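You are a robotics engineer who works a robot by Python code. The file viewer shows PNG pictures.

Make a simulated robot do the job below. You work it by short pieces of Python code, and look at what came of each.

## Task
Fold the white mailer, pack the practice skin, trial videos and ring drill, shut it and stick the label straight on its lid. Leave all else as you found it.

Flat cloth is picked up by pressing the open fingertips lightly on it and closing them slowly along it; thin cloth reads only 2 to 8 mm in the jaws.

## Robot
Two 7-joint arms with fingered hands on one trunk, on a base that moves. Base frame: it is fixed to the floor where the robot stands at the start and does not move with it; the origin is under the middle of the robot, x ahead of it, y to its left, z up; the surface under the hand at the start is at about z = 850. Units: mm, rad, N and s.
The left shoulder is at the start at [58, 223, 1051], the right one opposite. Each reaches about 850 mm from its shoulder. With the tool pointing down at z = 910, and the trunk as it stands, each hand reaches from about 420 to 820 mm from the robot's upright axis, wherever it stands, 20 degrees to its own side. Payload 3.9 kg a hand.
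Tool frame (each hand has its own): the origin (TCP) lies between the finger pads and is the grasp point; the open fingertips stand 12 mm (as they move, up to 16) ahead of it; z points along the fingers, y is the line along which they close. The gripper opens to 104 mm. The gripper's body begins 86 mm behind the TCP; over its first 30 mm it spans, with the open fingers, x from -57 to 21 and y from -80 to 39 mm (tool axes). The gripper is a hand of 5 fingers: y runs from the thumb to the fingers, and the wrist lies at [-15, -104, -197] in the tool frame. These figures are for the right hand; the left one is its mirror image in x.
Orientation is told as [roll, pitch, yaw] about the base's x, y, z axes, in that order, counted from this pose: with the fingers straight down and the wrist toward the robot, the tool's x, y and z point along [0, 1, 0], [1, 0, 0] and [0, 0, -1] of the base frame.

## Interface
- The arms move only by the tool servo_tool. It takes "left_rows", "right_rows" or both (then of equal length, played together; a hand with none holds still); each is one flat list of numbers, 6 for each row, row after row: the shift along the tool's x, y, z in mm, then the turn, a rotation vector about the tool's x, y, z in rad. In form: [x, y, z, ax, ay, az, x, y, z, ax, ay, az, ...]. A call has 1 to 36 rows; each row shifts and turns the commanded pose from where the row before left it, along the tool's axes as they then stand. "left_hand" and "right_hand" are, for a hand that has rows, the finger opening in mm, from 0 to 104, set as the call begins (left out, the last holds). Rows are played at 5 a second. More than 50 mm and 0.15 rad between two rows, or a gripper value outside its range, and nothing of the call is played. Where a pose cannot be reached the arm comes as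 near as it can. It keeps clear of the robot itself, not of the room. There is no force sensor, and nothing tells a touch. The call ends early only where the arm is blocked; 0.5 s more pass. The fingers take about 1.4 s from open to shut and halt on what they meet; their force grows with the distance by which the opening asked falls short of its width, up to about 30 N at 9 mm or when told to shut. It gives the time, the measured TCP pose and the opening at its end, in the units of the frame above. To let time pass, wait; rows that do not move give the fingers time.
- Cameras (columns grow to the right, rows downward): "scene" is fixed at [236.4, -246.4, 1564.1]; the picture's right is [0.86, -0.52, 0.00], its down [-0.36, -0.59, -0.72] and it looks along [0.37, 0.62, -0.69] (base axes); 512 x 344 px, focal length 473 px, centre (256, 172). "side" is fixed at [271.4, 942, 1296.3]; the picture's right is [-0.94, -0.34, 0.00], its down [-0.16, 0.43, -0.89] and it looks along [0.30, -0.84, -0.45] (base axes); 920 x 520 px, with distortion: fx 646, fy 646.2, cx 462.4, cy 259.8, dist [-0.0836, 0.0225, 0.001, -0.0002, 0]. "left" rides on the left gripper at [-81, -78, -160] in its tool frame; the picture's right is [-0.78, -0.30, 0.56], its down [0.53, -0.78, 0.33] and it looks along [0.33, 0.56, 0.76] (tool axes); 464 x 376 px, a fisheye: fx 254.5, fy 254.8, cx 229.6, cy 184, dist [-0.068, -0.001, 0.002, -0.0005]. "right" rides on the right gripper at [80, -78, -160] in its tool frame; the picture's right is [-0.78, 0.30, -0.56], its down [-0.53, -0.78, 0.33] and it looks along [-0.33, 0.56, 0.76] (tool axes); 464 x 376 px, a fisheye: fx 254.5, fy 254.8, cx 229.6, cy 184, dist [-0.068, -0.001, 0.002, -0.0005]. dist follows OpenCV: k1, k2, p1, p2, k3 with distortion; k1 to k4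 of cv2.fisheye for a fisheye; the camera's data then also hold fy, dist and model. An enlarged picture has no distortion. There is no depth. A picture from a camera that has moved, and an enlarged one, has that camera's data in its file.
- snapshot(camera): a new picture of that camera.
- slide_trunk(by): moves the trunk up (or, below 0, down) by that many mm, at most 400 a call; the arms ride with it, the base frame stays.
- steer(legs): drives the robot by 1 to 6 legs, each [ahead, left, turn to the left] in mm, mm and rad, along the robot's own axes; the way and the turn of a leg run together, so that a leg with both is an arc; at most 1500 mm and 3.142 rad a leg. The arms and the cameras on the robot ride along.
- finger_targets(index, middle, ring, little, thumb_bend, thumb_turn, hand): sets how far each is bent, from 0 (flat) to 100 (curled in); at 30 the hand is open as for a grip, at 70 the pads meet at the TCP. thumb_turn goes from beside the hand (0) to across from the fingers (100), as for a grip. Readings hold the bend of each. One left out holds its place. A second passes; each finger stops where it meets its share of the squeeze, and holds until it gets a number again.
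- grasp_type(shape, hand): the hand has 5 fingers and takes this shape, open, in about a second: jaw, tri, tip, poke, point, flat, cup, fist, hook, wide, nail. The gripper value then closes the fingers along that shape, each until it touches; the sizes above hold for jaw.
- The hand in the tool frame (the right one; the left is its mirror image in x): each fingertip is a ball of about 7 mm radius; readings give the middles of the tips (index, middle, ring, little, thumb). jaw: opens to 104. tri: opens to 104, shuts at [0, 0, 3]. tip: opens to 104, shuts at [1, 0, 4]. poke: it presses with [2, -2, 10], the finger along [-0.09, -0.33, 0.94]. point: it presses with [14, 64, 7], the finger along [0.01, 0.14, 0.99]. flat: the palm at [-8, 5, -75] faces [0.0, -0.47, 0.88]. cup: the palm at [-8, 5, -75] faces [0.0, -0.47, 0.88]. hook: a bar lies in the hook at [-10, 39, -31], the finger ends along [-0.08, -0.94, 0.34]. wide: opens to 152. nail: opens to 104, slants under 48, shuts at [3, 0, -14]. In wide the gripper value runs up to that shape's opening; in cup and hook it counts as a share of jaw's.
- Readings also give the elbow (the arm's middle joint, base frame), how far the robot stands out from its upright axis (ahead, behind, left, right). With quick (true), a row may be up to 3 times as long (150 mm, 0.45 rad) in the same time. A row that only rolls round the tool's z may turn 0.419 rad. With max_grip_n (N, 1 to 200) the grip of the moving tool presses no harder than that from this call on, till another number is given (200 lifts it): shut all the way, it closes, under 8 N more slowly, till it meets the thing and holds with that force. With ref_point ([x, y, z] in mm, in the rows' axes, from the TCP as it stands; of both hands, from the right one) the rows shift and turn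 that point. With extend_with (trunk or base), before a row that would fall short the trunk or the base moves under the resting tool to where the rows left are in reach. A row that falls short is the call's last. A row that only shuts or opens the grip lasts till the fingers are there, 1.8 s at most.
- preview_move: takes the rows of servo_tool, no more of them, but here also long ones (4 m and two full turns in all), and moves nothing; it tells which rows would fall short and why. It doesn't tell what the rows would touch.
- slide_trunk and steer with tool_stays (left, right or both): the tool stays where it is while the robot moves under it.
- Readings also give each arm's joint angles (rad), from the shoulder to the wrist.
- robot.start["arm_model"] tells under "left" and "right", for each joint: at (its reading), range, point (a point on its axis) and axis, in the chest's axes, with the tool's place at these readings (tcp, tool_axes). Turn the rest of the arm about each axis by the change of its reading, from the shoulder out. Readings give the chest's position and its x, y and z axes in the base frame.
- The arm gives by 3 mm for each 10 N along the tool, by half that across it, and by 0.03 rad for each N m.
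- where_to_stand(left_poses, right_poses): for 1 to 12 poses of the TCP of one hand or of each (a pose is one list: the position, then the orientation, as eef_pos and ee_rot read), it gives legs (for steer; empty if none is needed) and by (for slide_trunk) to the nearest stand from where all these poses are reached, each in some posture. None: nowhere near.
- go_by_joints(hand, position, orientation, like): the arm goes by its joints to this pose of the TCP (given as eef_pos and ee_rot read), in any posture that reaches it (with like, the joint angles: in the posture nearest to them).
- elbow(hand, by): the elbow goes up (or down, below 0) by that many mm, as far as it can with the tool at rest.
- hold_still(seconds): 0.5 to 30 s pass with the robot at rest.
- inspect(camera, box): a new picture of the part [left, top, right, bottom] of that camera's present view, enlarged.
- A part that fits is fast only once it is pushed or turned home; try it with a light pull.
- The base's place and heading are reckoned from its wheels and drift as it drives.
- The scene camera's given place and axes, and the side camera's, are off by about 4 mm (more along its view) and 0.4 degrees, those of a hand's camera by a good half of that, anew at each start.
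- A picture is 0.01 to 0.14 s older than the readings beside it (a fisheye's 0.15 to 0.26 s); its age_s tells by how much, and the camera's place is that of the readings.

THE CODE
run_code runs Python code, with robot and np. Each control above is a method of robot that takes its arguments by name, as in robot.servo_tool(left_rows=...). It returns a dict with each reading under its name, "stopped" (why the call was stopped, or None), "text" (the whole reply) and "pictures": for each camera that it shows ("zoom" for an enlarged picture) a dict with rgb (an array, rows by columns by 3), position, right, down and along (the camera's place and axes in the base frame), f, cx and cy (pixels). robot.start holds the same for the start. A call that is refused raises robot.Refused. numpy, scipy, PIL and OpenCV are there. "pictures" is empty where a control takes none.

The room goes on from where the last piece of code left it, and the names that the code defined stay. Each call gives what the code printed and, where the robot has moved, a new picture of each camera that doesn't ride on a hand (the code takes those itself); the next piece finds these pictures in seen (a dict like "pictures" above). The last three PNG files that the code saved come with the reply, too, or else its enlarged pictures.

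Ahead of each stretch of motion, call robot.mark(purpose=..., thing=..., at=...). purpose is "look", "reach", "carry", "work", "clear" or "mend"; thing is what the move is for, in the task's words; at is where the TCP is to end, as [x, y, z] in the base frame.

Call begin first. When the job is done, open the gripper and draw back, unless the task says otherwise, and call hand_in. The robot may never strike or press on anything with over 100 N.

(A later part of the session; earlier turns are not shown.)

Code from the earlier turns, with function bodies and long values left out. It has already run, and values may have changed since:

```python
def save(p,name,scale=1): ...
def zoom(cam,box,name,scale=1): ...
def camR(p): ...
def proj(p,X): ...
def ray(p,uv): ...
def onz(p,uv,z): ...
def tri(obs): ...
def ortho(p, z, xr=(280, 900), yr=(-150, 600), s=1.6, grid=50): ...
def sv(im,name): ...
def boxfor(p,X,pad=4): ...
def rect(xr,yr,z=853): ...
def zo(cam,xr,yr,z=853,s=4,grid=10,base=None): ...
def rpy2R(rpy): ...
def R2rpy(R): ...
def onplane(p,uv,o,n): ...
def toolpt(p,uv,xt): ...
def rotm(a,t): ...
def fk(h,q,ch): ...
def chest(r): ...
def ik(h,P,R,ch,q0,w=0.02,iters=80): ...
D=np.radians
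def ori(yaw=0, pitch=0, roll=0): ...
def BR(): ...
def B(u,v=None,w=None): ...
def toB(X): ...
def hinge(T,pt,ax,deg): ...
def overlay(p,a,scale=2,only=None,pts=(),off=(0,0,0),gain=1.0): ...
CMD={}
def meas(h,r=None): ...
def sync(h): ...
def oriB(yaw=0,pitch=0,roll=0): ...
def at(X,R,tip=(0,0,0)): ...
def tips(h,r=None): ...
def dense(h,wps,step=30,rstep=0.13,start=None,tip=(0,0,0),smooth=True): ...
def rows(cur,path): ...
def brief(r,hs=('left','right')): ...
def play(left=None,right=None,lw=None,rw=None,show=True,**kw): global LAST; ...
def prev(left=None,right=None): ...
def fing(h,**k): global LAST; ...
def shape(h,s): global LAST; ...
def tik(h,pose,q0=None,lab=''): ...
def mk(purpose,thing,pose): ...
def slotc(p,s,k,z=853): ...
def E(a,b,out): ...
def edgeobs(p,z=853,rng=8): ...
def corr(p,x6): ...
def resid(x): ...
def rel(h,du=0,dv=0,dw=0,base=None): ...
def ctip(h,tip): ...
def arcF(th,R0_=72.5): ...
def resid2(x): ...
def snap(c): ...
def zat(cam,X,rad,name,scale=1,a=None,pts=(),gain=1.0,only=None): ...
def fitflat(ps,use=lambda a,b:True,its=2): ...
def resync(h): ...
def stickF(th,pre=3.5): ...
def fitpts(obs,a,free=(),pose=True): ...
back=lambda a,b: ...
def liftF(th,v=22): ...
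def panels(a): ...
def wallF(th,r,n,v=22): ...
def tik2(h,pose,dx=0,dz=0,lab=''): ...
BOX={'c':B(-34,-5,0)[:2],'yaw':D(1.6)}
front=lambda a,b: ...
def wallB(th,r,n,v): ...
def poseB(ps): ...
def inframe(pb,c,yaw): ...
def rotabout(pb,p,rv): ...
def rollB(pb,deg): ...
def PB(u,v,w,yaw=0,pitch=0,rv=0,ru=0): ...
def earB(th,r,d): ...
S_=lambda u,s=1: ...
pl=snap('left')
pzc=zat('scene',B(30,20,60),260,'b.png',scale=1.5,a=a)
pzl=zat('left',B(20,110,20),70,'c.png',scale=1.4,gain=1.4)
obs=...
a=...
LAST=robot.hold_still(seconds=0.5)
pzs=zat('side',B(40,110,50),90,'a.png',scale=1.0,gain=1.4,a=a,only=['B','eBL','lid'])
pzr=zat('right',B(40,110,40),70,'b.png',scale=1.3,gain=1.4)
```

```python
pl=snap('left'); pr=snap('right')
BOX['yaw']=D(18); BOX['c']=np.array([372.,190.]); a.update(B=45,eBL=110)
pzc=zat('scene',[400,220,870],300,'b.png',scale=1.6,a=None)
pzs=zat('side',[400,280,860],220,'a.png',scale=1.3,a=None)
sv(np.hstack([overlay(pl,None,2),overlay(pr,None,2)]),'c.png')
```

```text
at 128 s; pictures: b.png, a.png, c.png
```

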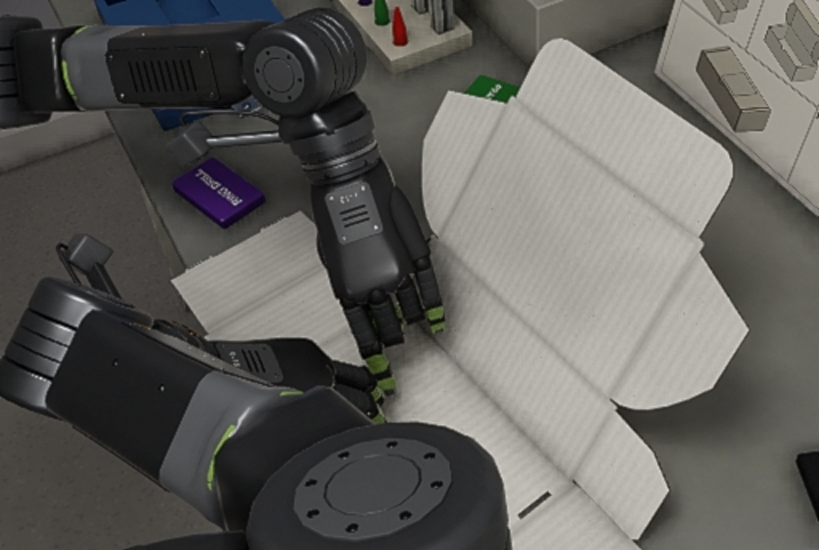

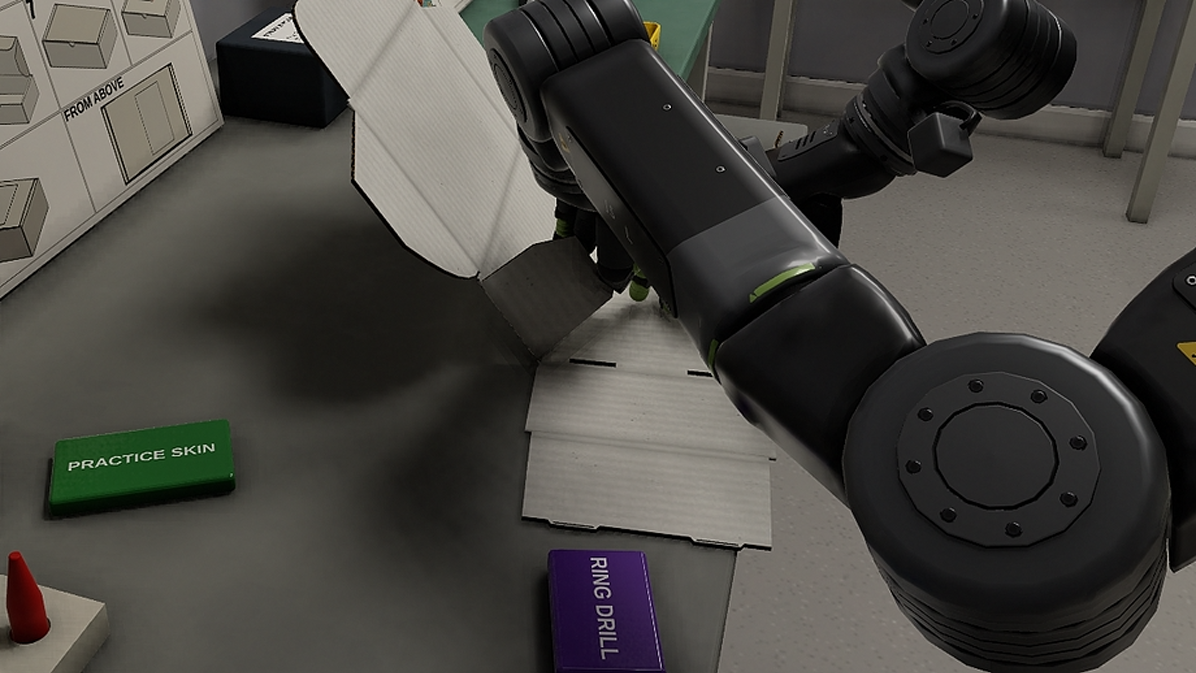

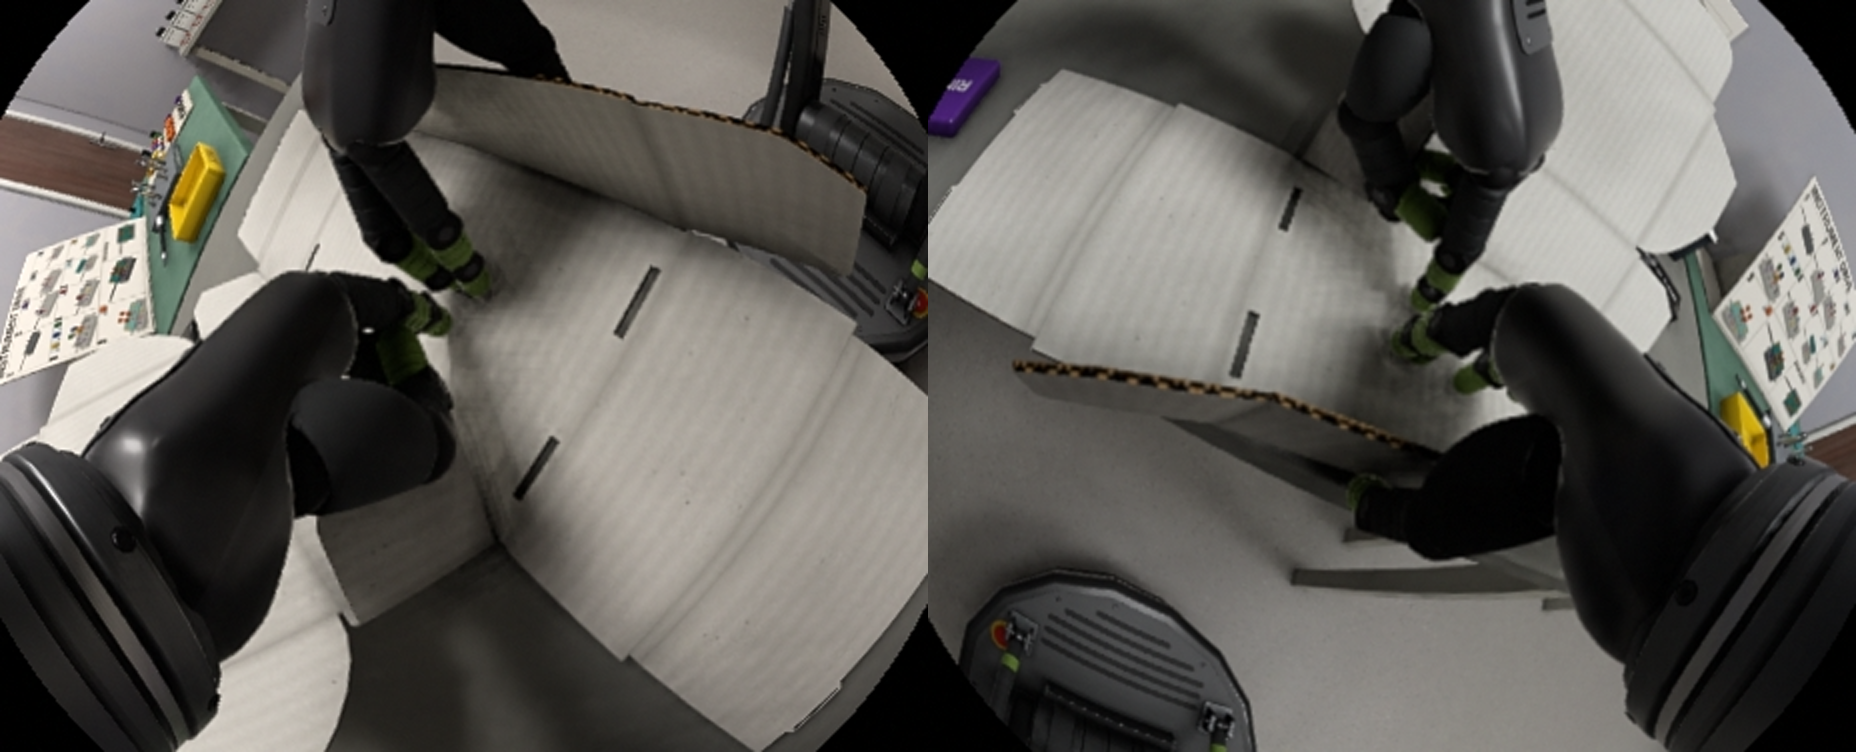

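```python
obs=[(pl,np.array([518,497])/2,None,S_(53)),(pl,np.array([554,439])/2,None,S_(23)),(pl,np.array([619,335])/2,None,S_(-23)),(pl,np.array([656,268])/2,None,S_(-53)),
(pr,np.array([1297-928,188])/2,None,S_(53)),(pr,np.array([1284-928,230])/2,None,S_(23)),(pr,np.array([1253-928,312])/2,None,S_(-23)),(pr,np.array([1236-928,377])/2,None,S_(-53)),
(pzs,np.array([570,360])/1.3,None,S_(53)),(pzs,np.array([615,365])/1.3,None,S_(23)),(pzs,np.array([523,515])/1.3,'iL',2),(pzs,np.array([771,546])/1.3,'iL',1),
(pzc,np.array([550,492])/1.6,None,S_(53,-1)),(pzc,np.array([519,517])/1.6,None,S_(23,-1))]
a=fitpts(obs,a)
a=fitpts([(pzs,np.array([479,277])/1.3,'lid',3),(pzs,np.array([350,104])/1.3,'lid',2),(pzs,np.array([534,244])/1.3,'eBL',4),(pzs,np.array([575,237])/1.3,'eBL',3),(pzc,np.array([700,246])/1.6,'lid',1),(pzc,np.array([512,99])/1.6,'lid',2),(pzc,np.array([612,400])/1.6,'lid',0)],a,free=('B','eBL','lid'),pose=False)
for h in ('left','right'): print(h, toB(tips(h)).round(1))
sv(overlay(pzs,a,1.3,pts=tips('left')),'a.png'); sv(overlay(pzc,a,1.6),'b.png'); sv(np.hstack([overlay(pl,a,2),overlay(pr,a,2)]),'c.png')
```

```text
box [379.4 187.8] 9.81 {} [2.  2.1 1.3 1.2 1.8 1.4 2.2 1.9 1.2 0.2 1.8 0.9 1.1 0.9]
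box [379.4 187.8] 9.81 {'B': np.float64(52.2), 'eBL': np.float64(107.9), 'lid': np.float64(2.2)} [2.7 2.3 1.9 0.9 3.2 1.8 1.2]
left [[ 9.4 37.9 17.7]
 [48.1 83.6 33.4]
 [66.6 87.6 44.4]
 [64.4 44.1 40.8]
 [16.9 64.3 53.7]]
right [[-14.4  43.1  12.3]
 [-12.1  33.    8.7]
 [-21.    8.4  12.7]
 [-27.9  -6.3  32.9]
 [-85.5  52.8  11.9]]
at 128 s; pictures: a.png, b.png, c.png
```

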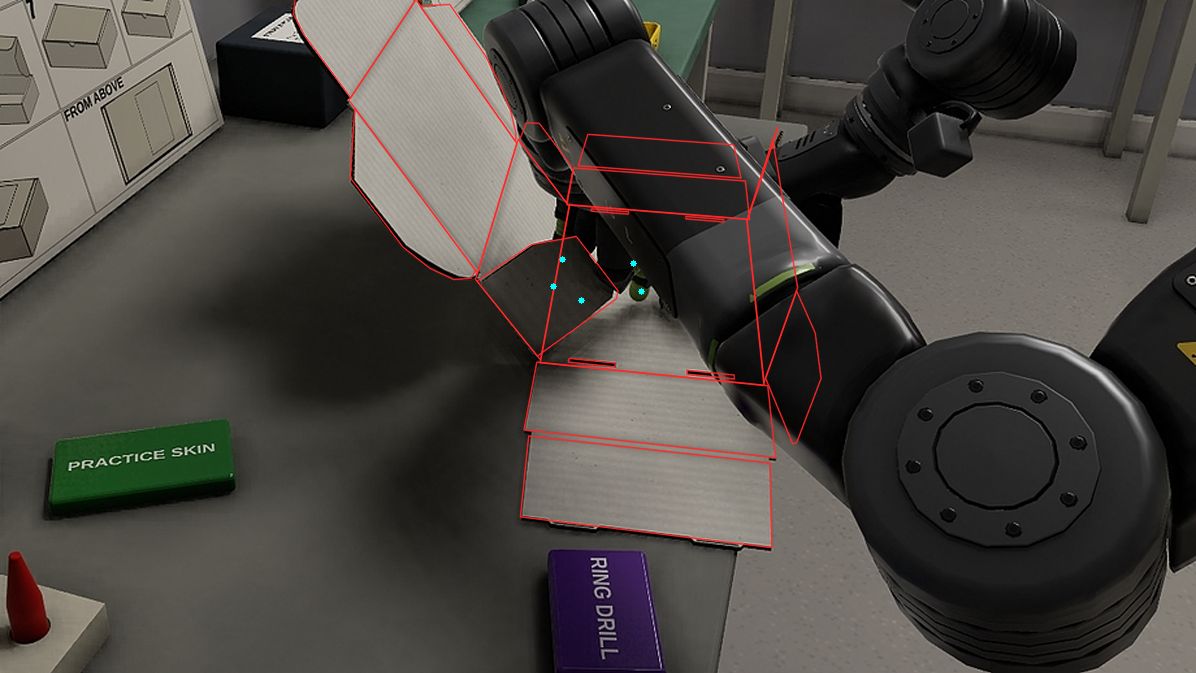

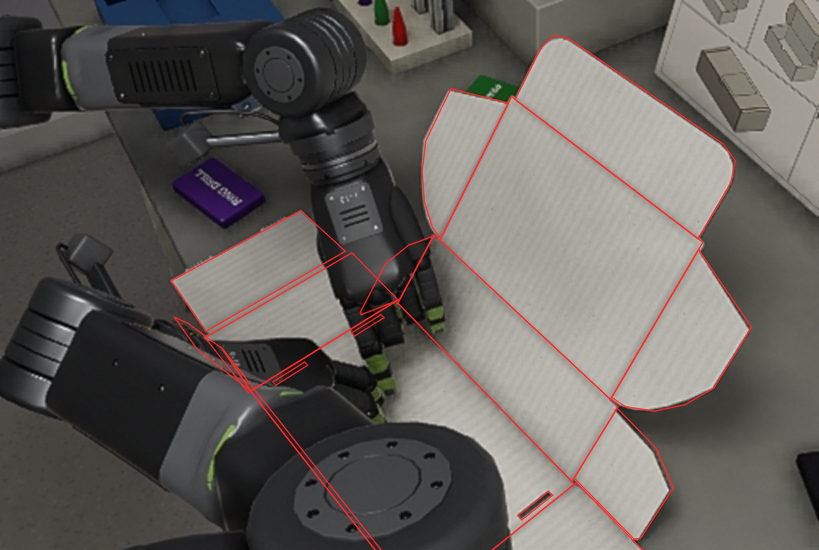

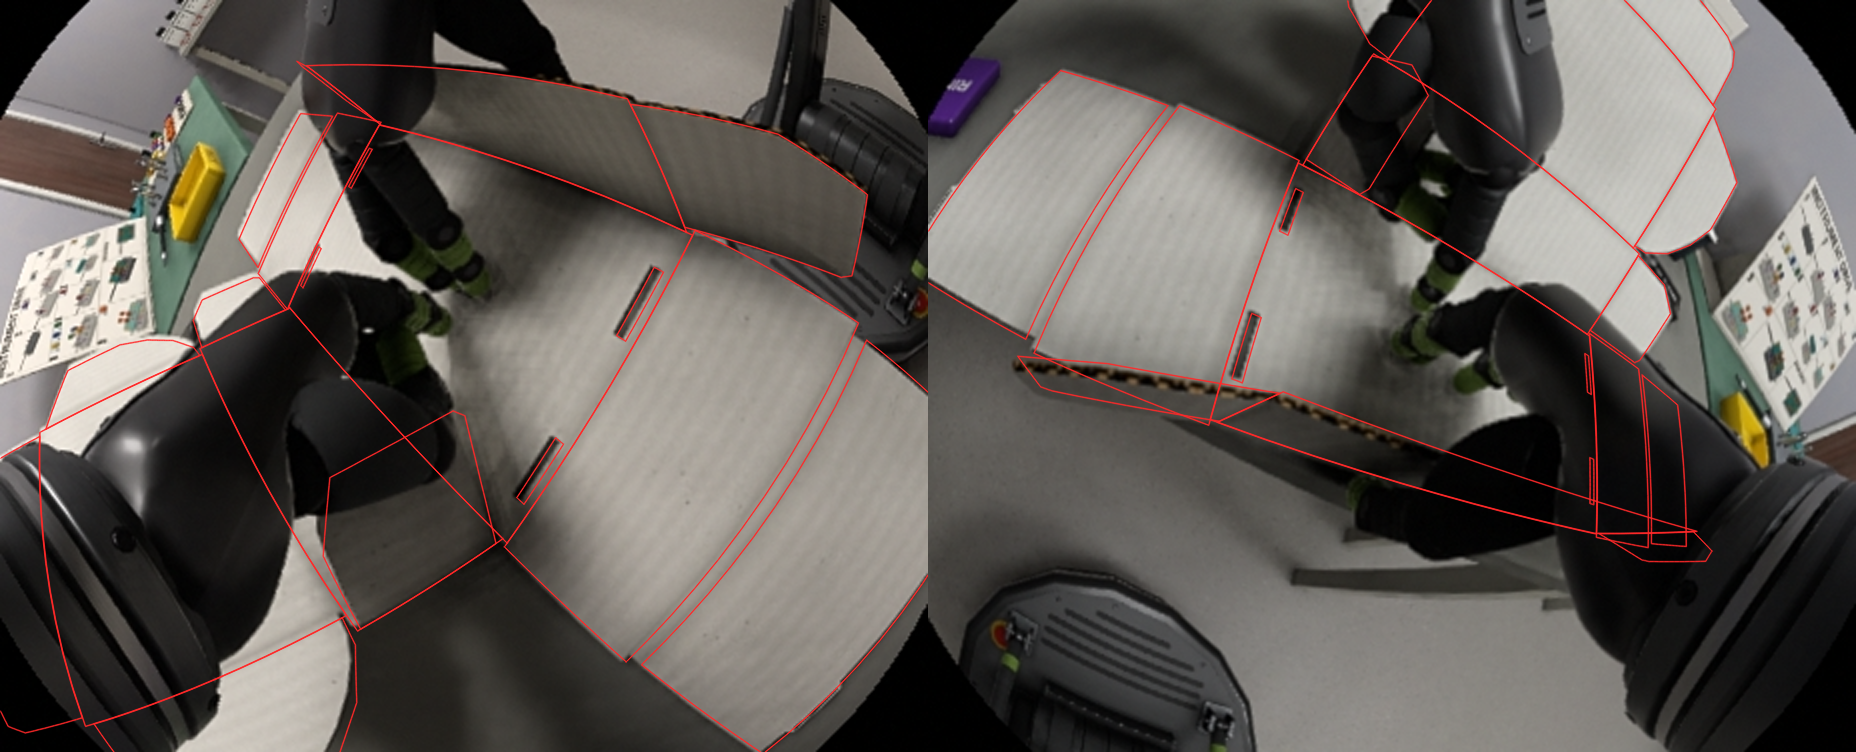

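```python
def earpt(side,wall,th,e,r,d,n):
    t=D(th); e=D(e); k=1 if wall=='B' else -1
    rh=np.array([k*np.cos(t),0,np.sin(t)]); nh=np.array([-k*np.sin(t),0,np.cos(t)]); vh=np.array([0,side,0.])
    return np.array([k*70.7,side*112.3,2.5])+r*rh+d*(np.cos(e)*vh+np.sin(e)*nh)+n*(-np.sin(e)*vh+np.cos(e)*nh)
IL=np.array([-12.1,96.5,-25.]); IR=np.array([12.1,96.5,-25.])
pre=at(B(58,112,100),oriB(-90,-30),IL); print(toB(pre[0]),toB(CMD['left'][0]))
tik2('left',pre); tik2('left',at(B(earpt(1,'B',38,-3,22,50,6.7)),oriB(-90,-25),IL))
up=rel('left',4,4,62)
pth=dense('left',[up,pre],step=26); print(len(pth))
for p in pth: print(toB(p[0]).round(0),toB(p[0]+p[1]@IL).round(0))
prev(left=pth)
```

```text
[ 70.1  208.07 126.6 ] [44.04 98.09 24.39]
 left ok 0.56 [ 1.65  0.68 -1.62  1.57  1.67 -1.45 -0.52] el [ 223.  621. 1204.] wr [ 429.  399. 1200.]
 left ok 0.65 [ 1.35  0.78 -1.43  1.46  1.54 -1.35 -0.75] el [ 196.  647. 1133.] wr [ 444.  475. 1111.]
8
[45. 98. 49.] [-9. 15. 60.]
[ 47. 100.  71.] [-8. 16. 81.]
[ 48. 102.  86.] [-6. 18. 97.]
[ 50. 109.  98.] [  4.  20. 102.]
[ 54. 125. 109.] [ 16.  32. 106.]
[ 58. 148. 118.] [ 29.  52. 107.]
[ 64. 176. 124.] [ 43.  79. 106.]
[ 70. 208. 127.] [ 58. 112. 100.]
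every row is in reach
left fingertips at the last pose, as now bent (base frame): [[414.0, 347.0, 944.0], [424.0, 398.0, 979.0], [438.0, 407.0, 992.0], [461.0, 376.0, 970.0], [415.0, 357.0, 988.0]]
at 128 s; pictures: scene, side
```

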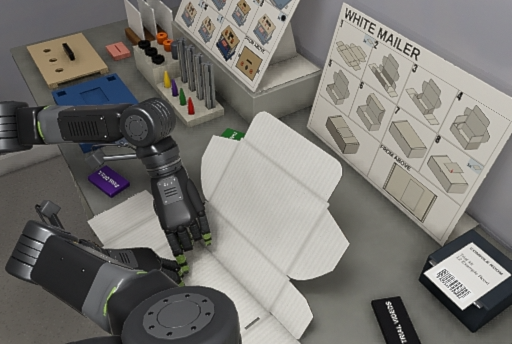

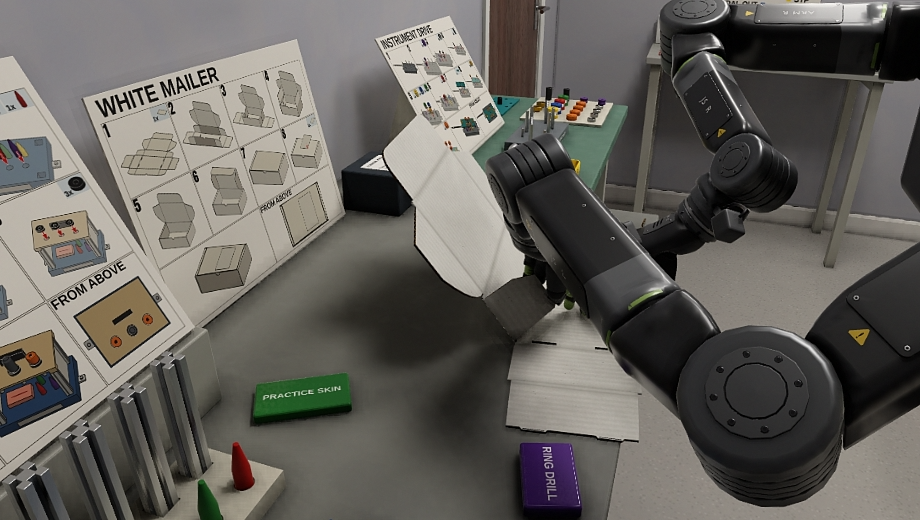

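```python
mk('mend','left back ear of the white mailer',pre)
play(left=pth[:5],show=False)
fing('left',index=0,middle=100,ring=100,little=100)
r=play(left=pth[5:])
print(LAST['left_fingertips'])
pl=snap('left'); pr=snap('right'); a.update(B=38,eBL=58,lid=0)
pzc=zat('scene',[430,220,900],230,'b.png',scale=1.6,a=a)
sv(np.hstack([overlay(pl,a,2),overlay(pr,a,2)]),'c.png')
```

```text
left [0.0, 92.0, 93.0, 79.0, 94.0, 99.0] [[-11.5, 96.2, -23.9], [9.2, -15.6, -41.5], [23.0, -21.4, -50.1], [37.4, -6.9, -25.4], [-5.0, 29.3, -25.9]] None
t 132.2 stopped None
  left box [ 70.  206.8 126.7] rpy [  0.1  29.9 -79.7] meas-cmd [-0.1 -1.3  0.1] [-0.1 -0.1  0.5] w 51.9 bend [0.0, 97.0, 100.0, 92.0, 95.0, 100.0] q [ 1.28  0.6  -1.05  1.58  1.36 -1.78 -0.52]
[[-11.8, 95.8, -24.2], [10.1, -9.2, -52.9], [24.9, -9.8, -63.9], [41.2, -21.8, -53.0], [-5.0, 29.3, -25.9]]
at 132 s; pictures: scene, side, b.png, c.png
```

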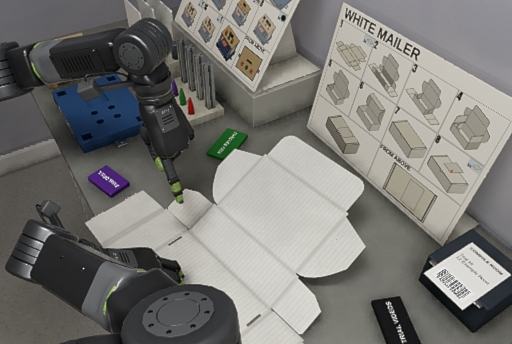

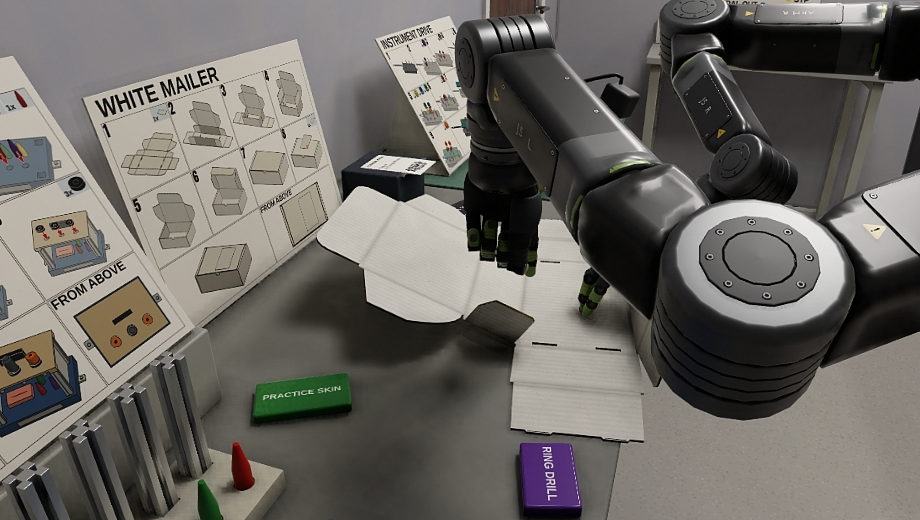

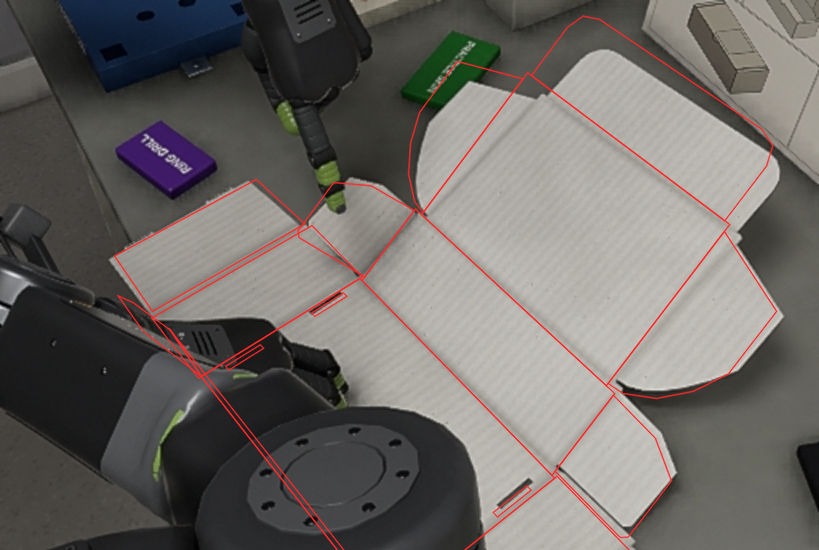

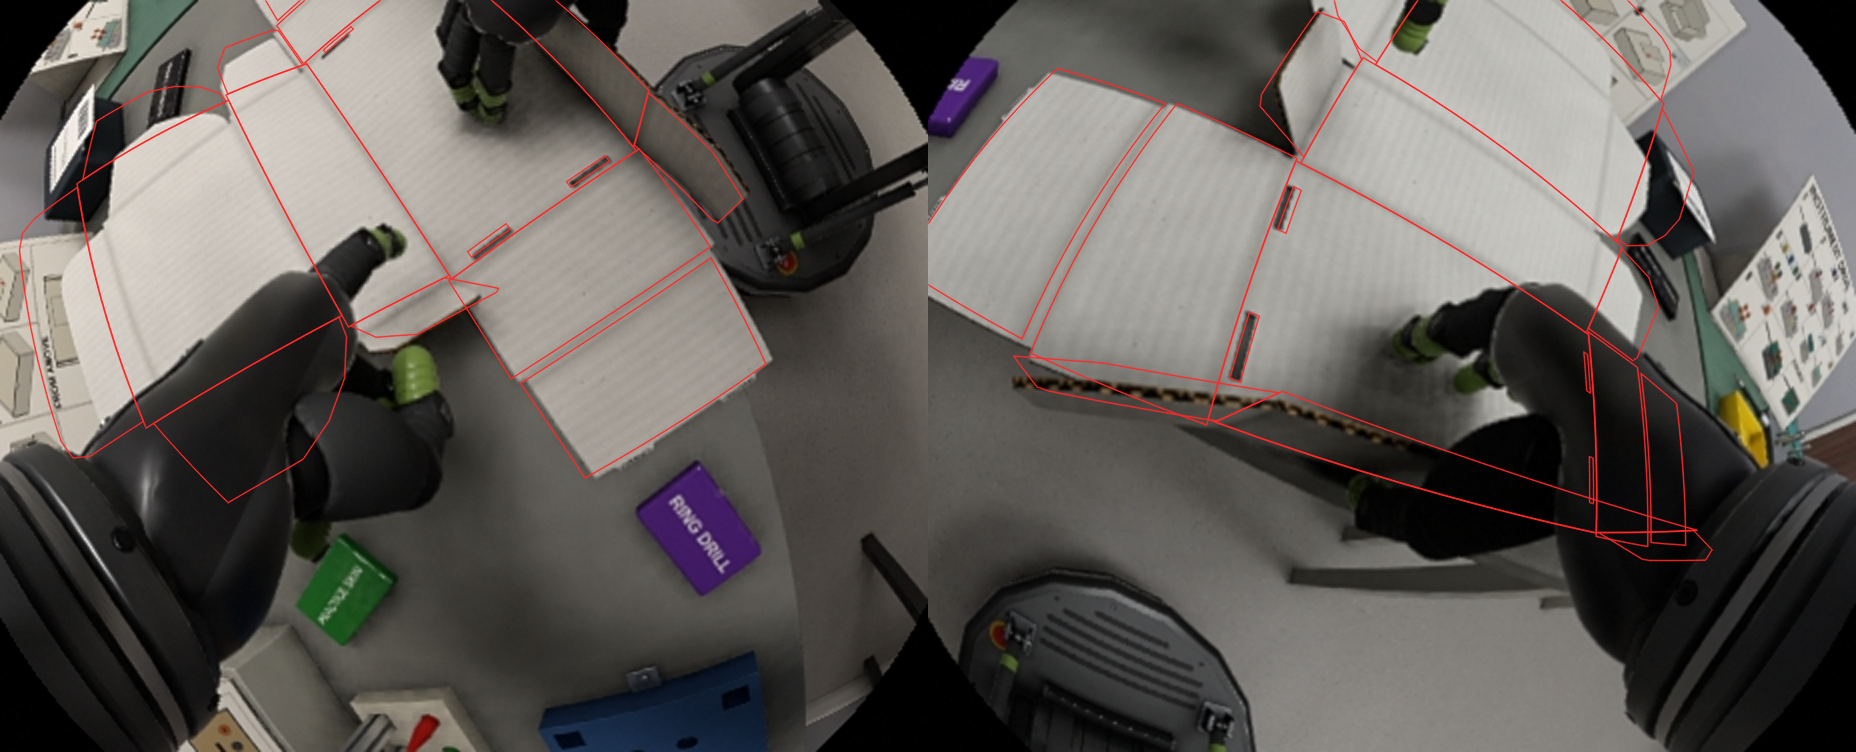

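```python
obs=[(pl,np.array([472,256])/2,None,S_(53)),(pl,np.array([510,230])/2,None,S_(23)),(pl,np.array([572,185])/2,None,S_(-23)),(pl,np.array([609,160])/2,None,S_(-53)),(pl,np.array([323,57])/2,None,S_(53,-1)),(pl,np.array([596,477])/2,'iL',2),(pl,np.array([772,358])/2,'iL',1),
(pr,np.array([1291-928,186])/2,None,S_(53)),(pr,np.array([1278-928,229])/2,None,S_(23)),(pr,np.array([1251-928,313])/2,None,S_(-23)),(pr,np.array([1236-928,380])/2,None,S_(-53)),
(pzc,np.array([531,481])/1.6,None,S_(53,-1)),(pzc,np.array([499,506])/1.6,None,S_(23,-1)),(pzc,np.array([109,259])/1.6,'iL',1)]
a=fitpts(obs,a)
a=fitpts([(pzc,np.array([740,237])/1.6,'lid',1),(pzc,np.array([547,96])/1.6,'lid',2),(pzc,np.array([617,381])/1.6,'lid',0),(pl,np.array([480,298])/2,'eBL',2),(pl,np.array([385,351])/2,'eBL',3),(pr,np.array([1320-928,12])/2,'eBL',3),(pr,np.array([1279-928,80])/2,'eBL',2)],a,free=('B','eBL','lid'),pose=False)
th0=a['B']; e0=a['eBL']
wl=[at(B(earpt(1,'B',th0,e0,17,47,19)),oriB(-90,-30),IL)]
for s in (0,.25,.5,.75,1):
    wl.append((*at(B(earpt(1,'B',th0-5*s,e0+(-3-e0)*s,17,47,6.7)),oriB(-90,-30+5*s),IL),8))
pth=dense('left',wl,step=20,tip=IL); print(len(pth),[toB(p[0]+p[1]@IL).round(0) for p in pth])
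mk('mend','left back ear of the white mailer',pth[-1])
r=play(left=pth+[pth[-1]]*12)
print(toB(tips('left'))[0].round(1))
pl=snap('left'); pr=snap('right'); a2=dict(a,eBL=-3,B=th0-5)
sv(np.hstack([overlay(pl,a2,2),overlay(pr,a2,2)]),'c.png')
```

```text
box [381.1 190. ] 11.31 {} [1.3 0.9 0.7 1.4 1.5 1.5 1.  0.4 0.7 0.9 1.4 0.7 1.  0.1]
box [381.1 190. ] 11.31 {'B': np.float64(25.1), 'eBL': np.float64(63.0), 'lid': np.float64(-2.4)} [1.5 2.3 2.6 2.1 5.1 4.5 3.1]
14 [array([ 61., 110.,  79.]), array([ 63., 113.,  64.]), array([ 65., 117.,  55.]), array([ 66., 122.,  53.]), array([ 67., 128.,  50.]), array([ 69., 134.,  48.]), array([ 71., 140.,  45.]), array([ 73., 145.,  41.]), array([ 75., 150.,  36.]), array([ 78., 154.,  31.]), array([ 80., 156.,  25.]), array([ 82., 158.,  20.]), array([ 84., 159.,  16.]), array([ 85., 160.,  12.])]
t 137.9 stopped None
  left box [ 95.5 256.9  31.3] rpy [  0.1  24.5 -78.5] meas-cmd [-1.8 -0.7  0.9] [-0.5 -0.1  0.2] w 51.1 bend [1.0, 98.0, 100.0, 100.0, 94.0, 100.0] q [ 1.08  0.73 -1.03  1.5   1.32 -1.54 -0.73]
[ 87.4 159.5  13. ]
at 138 s; pictures: scene, side, c.png
```

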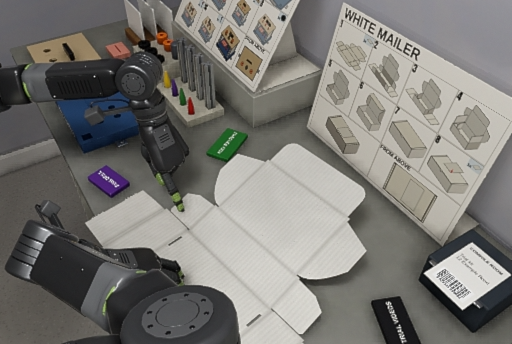

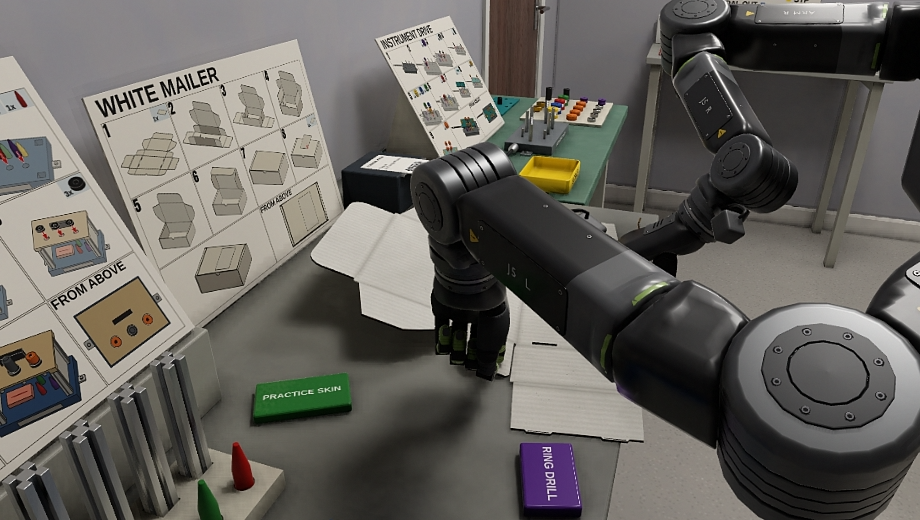

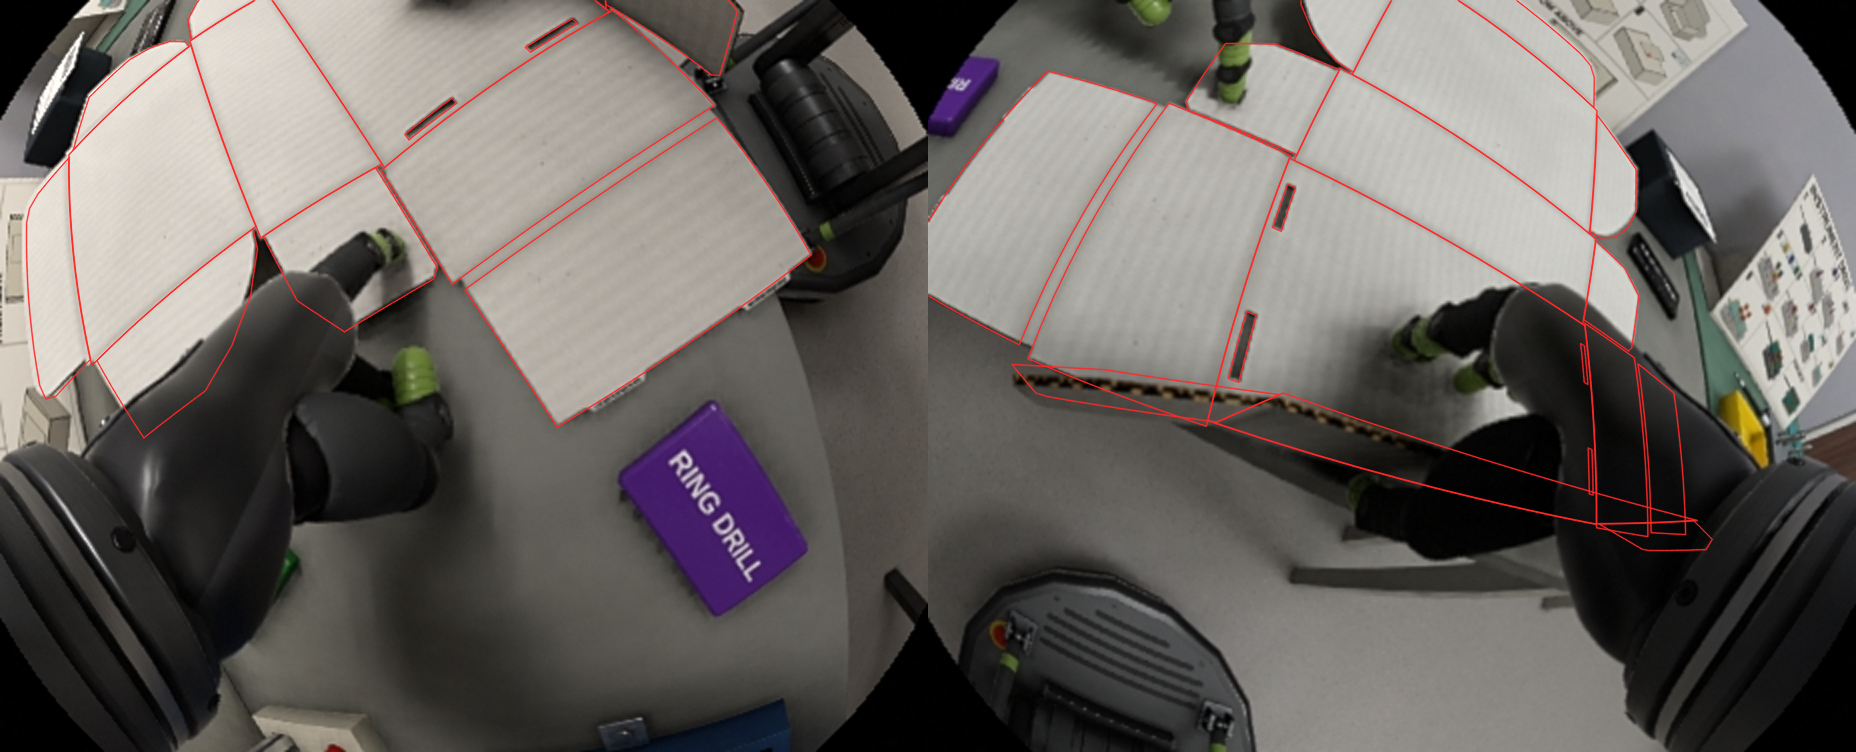

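```python
z1=zat('side',[612,500,856],75,'a.png',scale=1.2)
z2=zat('scene',[612,500,856],75,'b.png',scale=1.6)
z3=zat('left',[338,525,860],70,'c.png',scale=1.4)
print(z1['rgb'].shape,z2['rgb'].shape,z3['rgb'].shape)
```

```text
(518, 920, 3) (344, 512, 3) (464, 464, 3)
at 138 s; pictures: a.png, b.png, c.png
```

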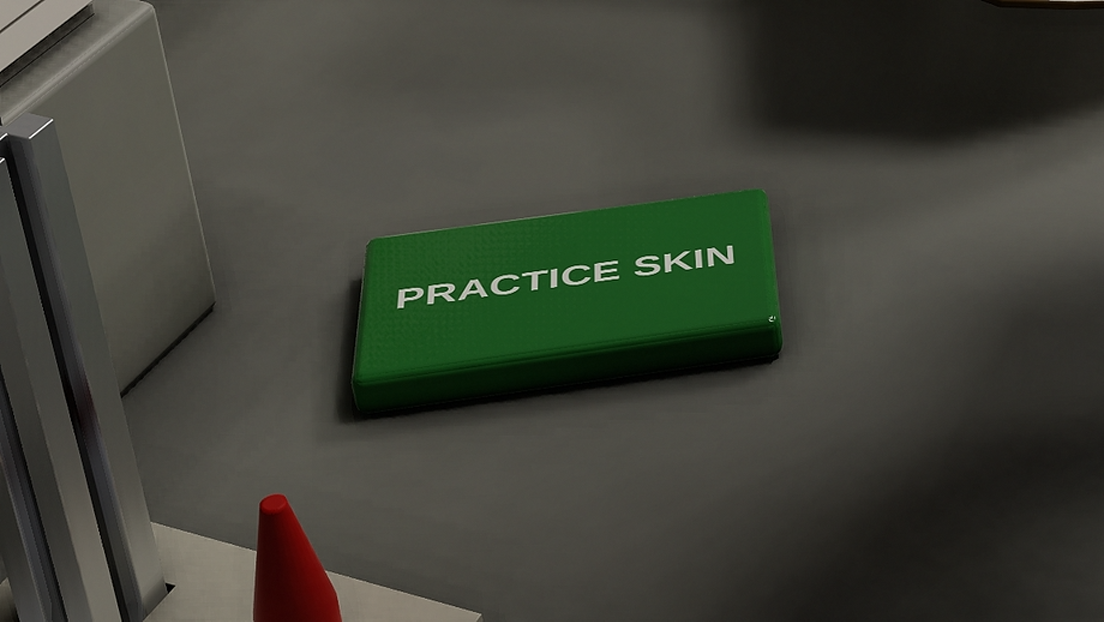

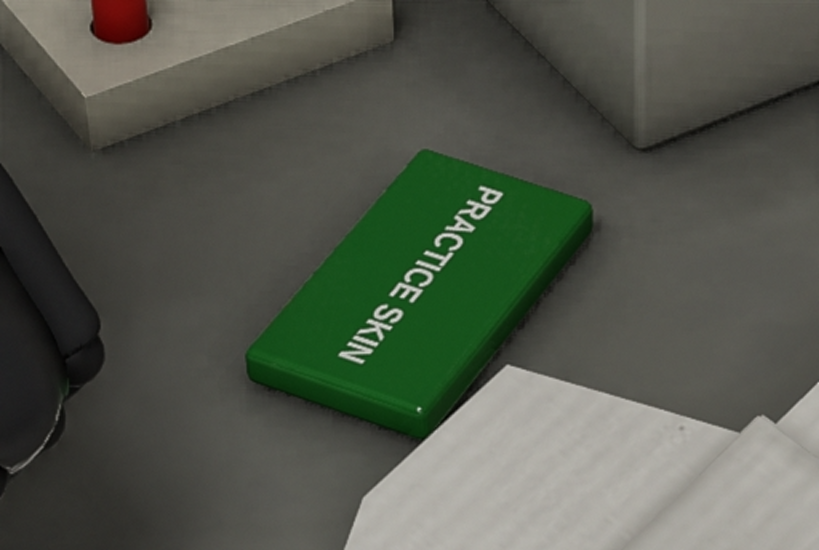

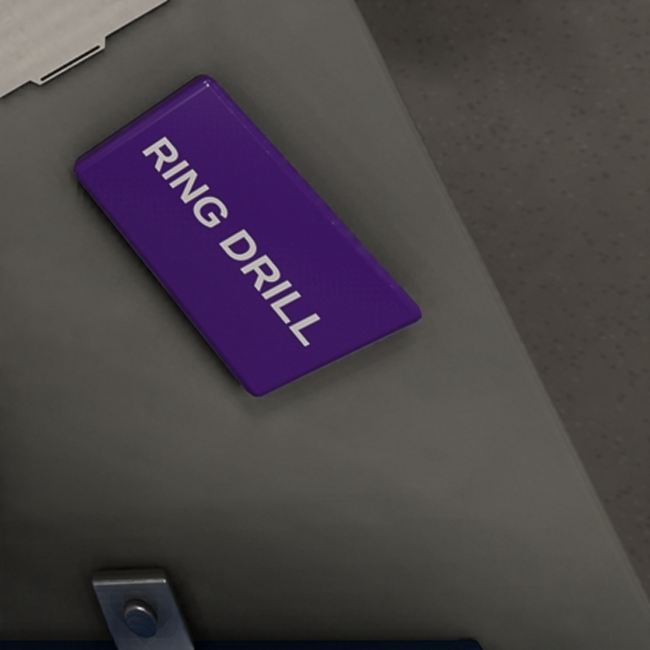

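```python
SK=[]
for s1,s2 in [((368,240),(594,204)),((766,188),(424,414)),((781,322),(246,358)),((353,384),(424,148))]:
    X,e=tri([(z1,np.array(s1)/1.2),(z2,np.array(s2)/1.6)]); SK.append(X); print(X.round(1),e)
SK=np.array(SK)
print(onz(z3,np.array([[73,166],[206,72],[425,318],[254,399]])/1.4,865).round(1))
def lidpt(th,ell,v,dth,n=9.2):
    """tip centre behind the wall (ell<0), lid or flap, with their elastic give"""
    r=72+ell; lam=dth*max(ell,0)/r; ph=D(dth*max(v-104,0)/r/0.58)
    if ell<=0: return wallB(th,r,n,v)
    P=wallB(th,72,0,0); t=D(th+lam); rh=np.array([np.cos(t),0,np.sin(t)]); nh=np.array([-np.sin(t),0,np.cos(t)]); vh=np.array([0,1.,0])
    f=max(v-104,0); return P+ell*rh+min(v,104)*vh+f*(np.cos(ph)*vh+np.sin(ph)*nh)-n*(-np.sin(ph)*vh+np.cos(ph)*nh)
W=[((100,178,42),-88,-18),((160,192,42),-82,-4),((202,182,33),-80,3),((206,136,32),-80,5)]
for th,ell,v,yw,pt in [(32,70,134,-80,8),(45,62,128,-84,8),(60,45,116,-90,4),(75,22,98,-96,0),(88,0,90,-100,-5),(95,-11,88,-100,-8)]:
    W.append((lidpt(th,ell,v,th-25-0.15*(th-25)),yw,pt))
for X,yw,pt in W:
    p=at(B(X),oriB(yw,pt),IL); tik2('left',p,lab=str(np.round(X))); print('     low',(p[0]+p[1]@np.array([0,5,-10.])).round(0),(p[0]+p[1]@np.array([45,0,-18.])).round(0))
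```

```text
[667.4 497.4 860.9] [0.1, 0.1]
[584.4 444.6 861.3] [0.3, 0.3]
[555.2 489.4 860.5] [0.2, 0.2]
[638.4 543.4 860.8] [0.2, 0.2]
[[375.2 486.  865. ]
 [330.7 470.6 865. ]
 [306.4 545.6 865. ]
 [351.8 560.3 865. ]]
[100 178  42] left ok 0.68 [ 1.29  0.87 -1.32  1.46  1.61 -1.32 -0.8 ] el [ 173.  670. 1126.] wr [ 439.  525. 1118.]
     low [435. 476. 906.] [478. 489. 915.]
[160 192  42] left ok 0.74 [ 1.08  0.81 -1.01  1.18  1.68 -1.27 -1.04] el [ 167.  659. 1081.] wr [ 464.  596. 1078.]
     low [481. 501. 884.] [522. 520. 892.]
[202 182  33] left ok 0.73 [ 1.04  0.66 -0.85  0.9   1.66 -1.27 -1.22] el [ 190.  622. 1059.] wr [ 493.  613. 1045.]
     low [522. 497. 864.] [562. 518. 871.]
[206 136  32] left ok 0.77 [ 1.03  0.58 -0.82  0.89  1.63 -1.23 -1.18] el [ 202.  599. 1050.] wr [ 503.  574. 1036.]
     low [535. 452. 859.] [575. 473. 867.]
[194. 134.  74.] left ok 0.77 [ 1.02  0.65 -0.81  1.05  1.68 -1.24 -1.1 ] el [ 189.  620. 1055.] wr [ 489.  577. 1067.]
     low [524. 447. 897.] [564. 469. 904.]
[165. 129.  99.] left ok 0.74 [ 1.04  0.71 -0.86  1.17  1.74 -1.26 -1.06] el [ 182.  635. 1066.] wr [ 477.  569. 1092.]
     low [502. 437. 921.] [544. 456. 929.]
[129. 117. 105.] left ok 0.71 [ 1.12  0.75 -0.99  1.27  1.77 -1.29 -1.03] el [ 184.  643. 1085.] wr [ 469.  543. 1113.]
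     low [479. 421. 934.] [522. 435. 942.]
[100.  98.  93.] left ok 0.70 [ 1.18  0.72 -1.1   1.31  1.77 -1.31 -1.03] el [ 195.  636. 1094.] wr [ 469.  508. 1116.]
     low [464. 398. 928.] [508. 407. 936.]
[82. 90. 74.] left ok 0.69 [ 1.23  0.7  -1.2   1.34  1.74 -1.32 -1.02] el [ 204.  629. 1103.] wr [ 467.  480. 1114.]
     low [454. 387. 917.] [499. 392. 926.]
[75. 88. 64.] left ok 0.70 [ 1.25  0.7  -1.25  1.38  1.7  -1.31 -0.96] el [ 205.  630. 1106.] wr [ 460.  467. 1113.]
     low [447. 384. 912.] [492. 389. 921.]
at 138 s; pictures: none, as the robot has not moved
```

```python
W1=[((96,176,44),-88,-20),((155,194,46),-83,-8),((200,184,37),-80,0),((206,142,34),-80,3)]
pth=dense('left',[at(B(X),oriB(yw,pt),IL) for X,yw,pt in W1],step=24,tip=IL); print(len(pth))
mk('reach','back wall of the white mailer',pth[-1])
r=play(left=pth)
print(toB(tips('left'))[0].round(1))
pl=snap('left'); pr=snap('right'); a.update(eBL=5,B=24)
sv(np.hstack([overlay(pl,a,2),overlay(pr,a,2)]),'c.png')
pzc=zat('scene',[470,300,890],170,'b.png',scale=1.6,a=a)
```

```text
9
t 140.5 stopped None
  left box [201.3 237.2   4.1] rpy [  0.1  -3.1 -68.3] meas-cmd [-0.1 -0.5  0.1] [-0.  -0.1  0.4] w 51.4 bend [0.0, 98.0, 100.0, 100.0, 94.0, 100.0] q [ 1.03  0.6  -0.83  0.93  1.59 -1.25 -1.13]
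[207.2 141.8  33.5]
at 140 s; pictures: scene, side, c.png, b.png
```

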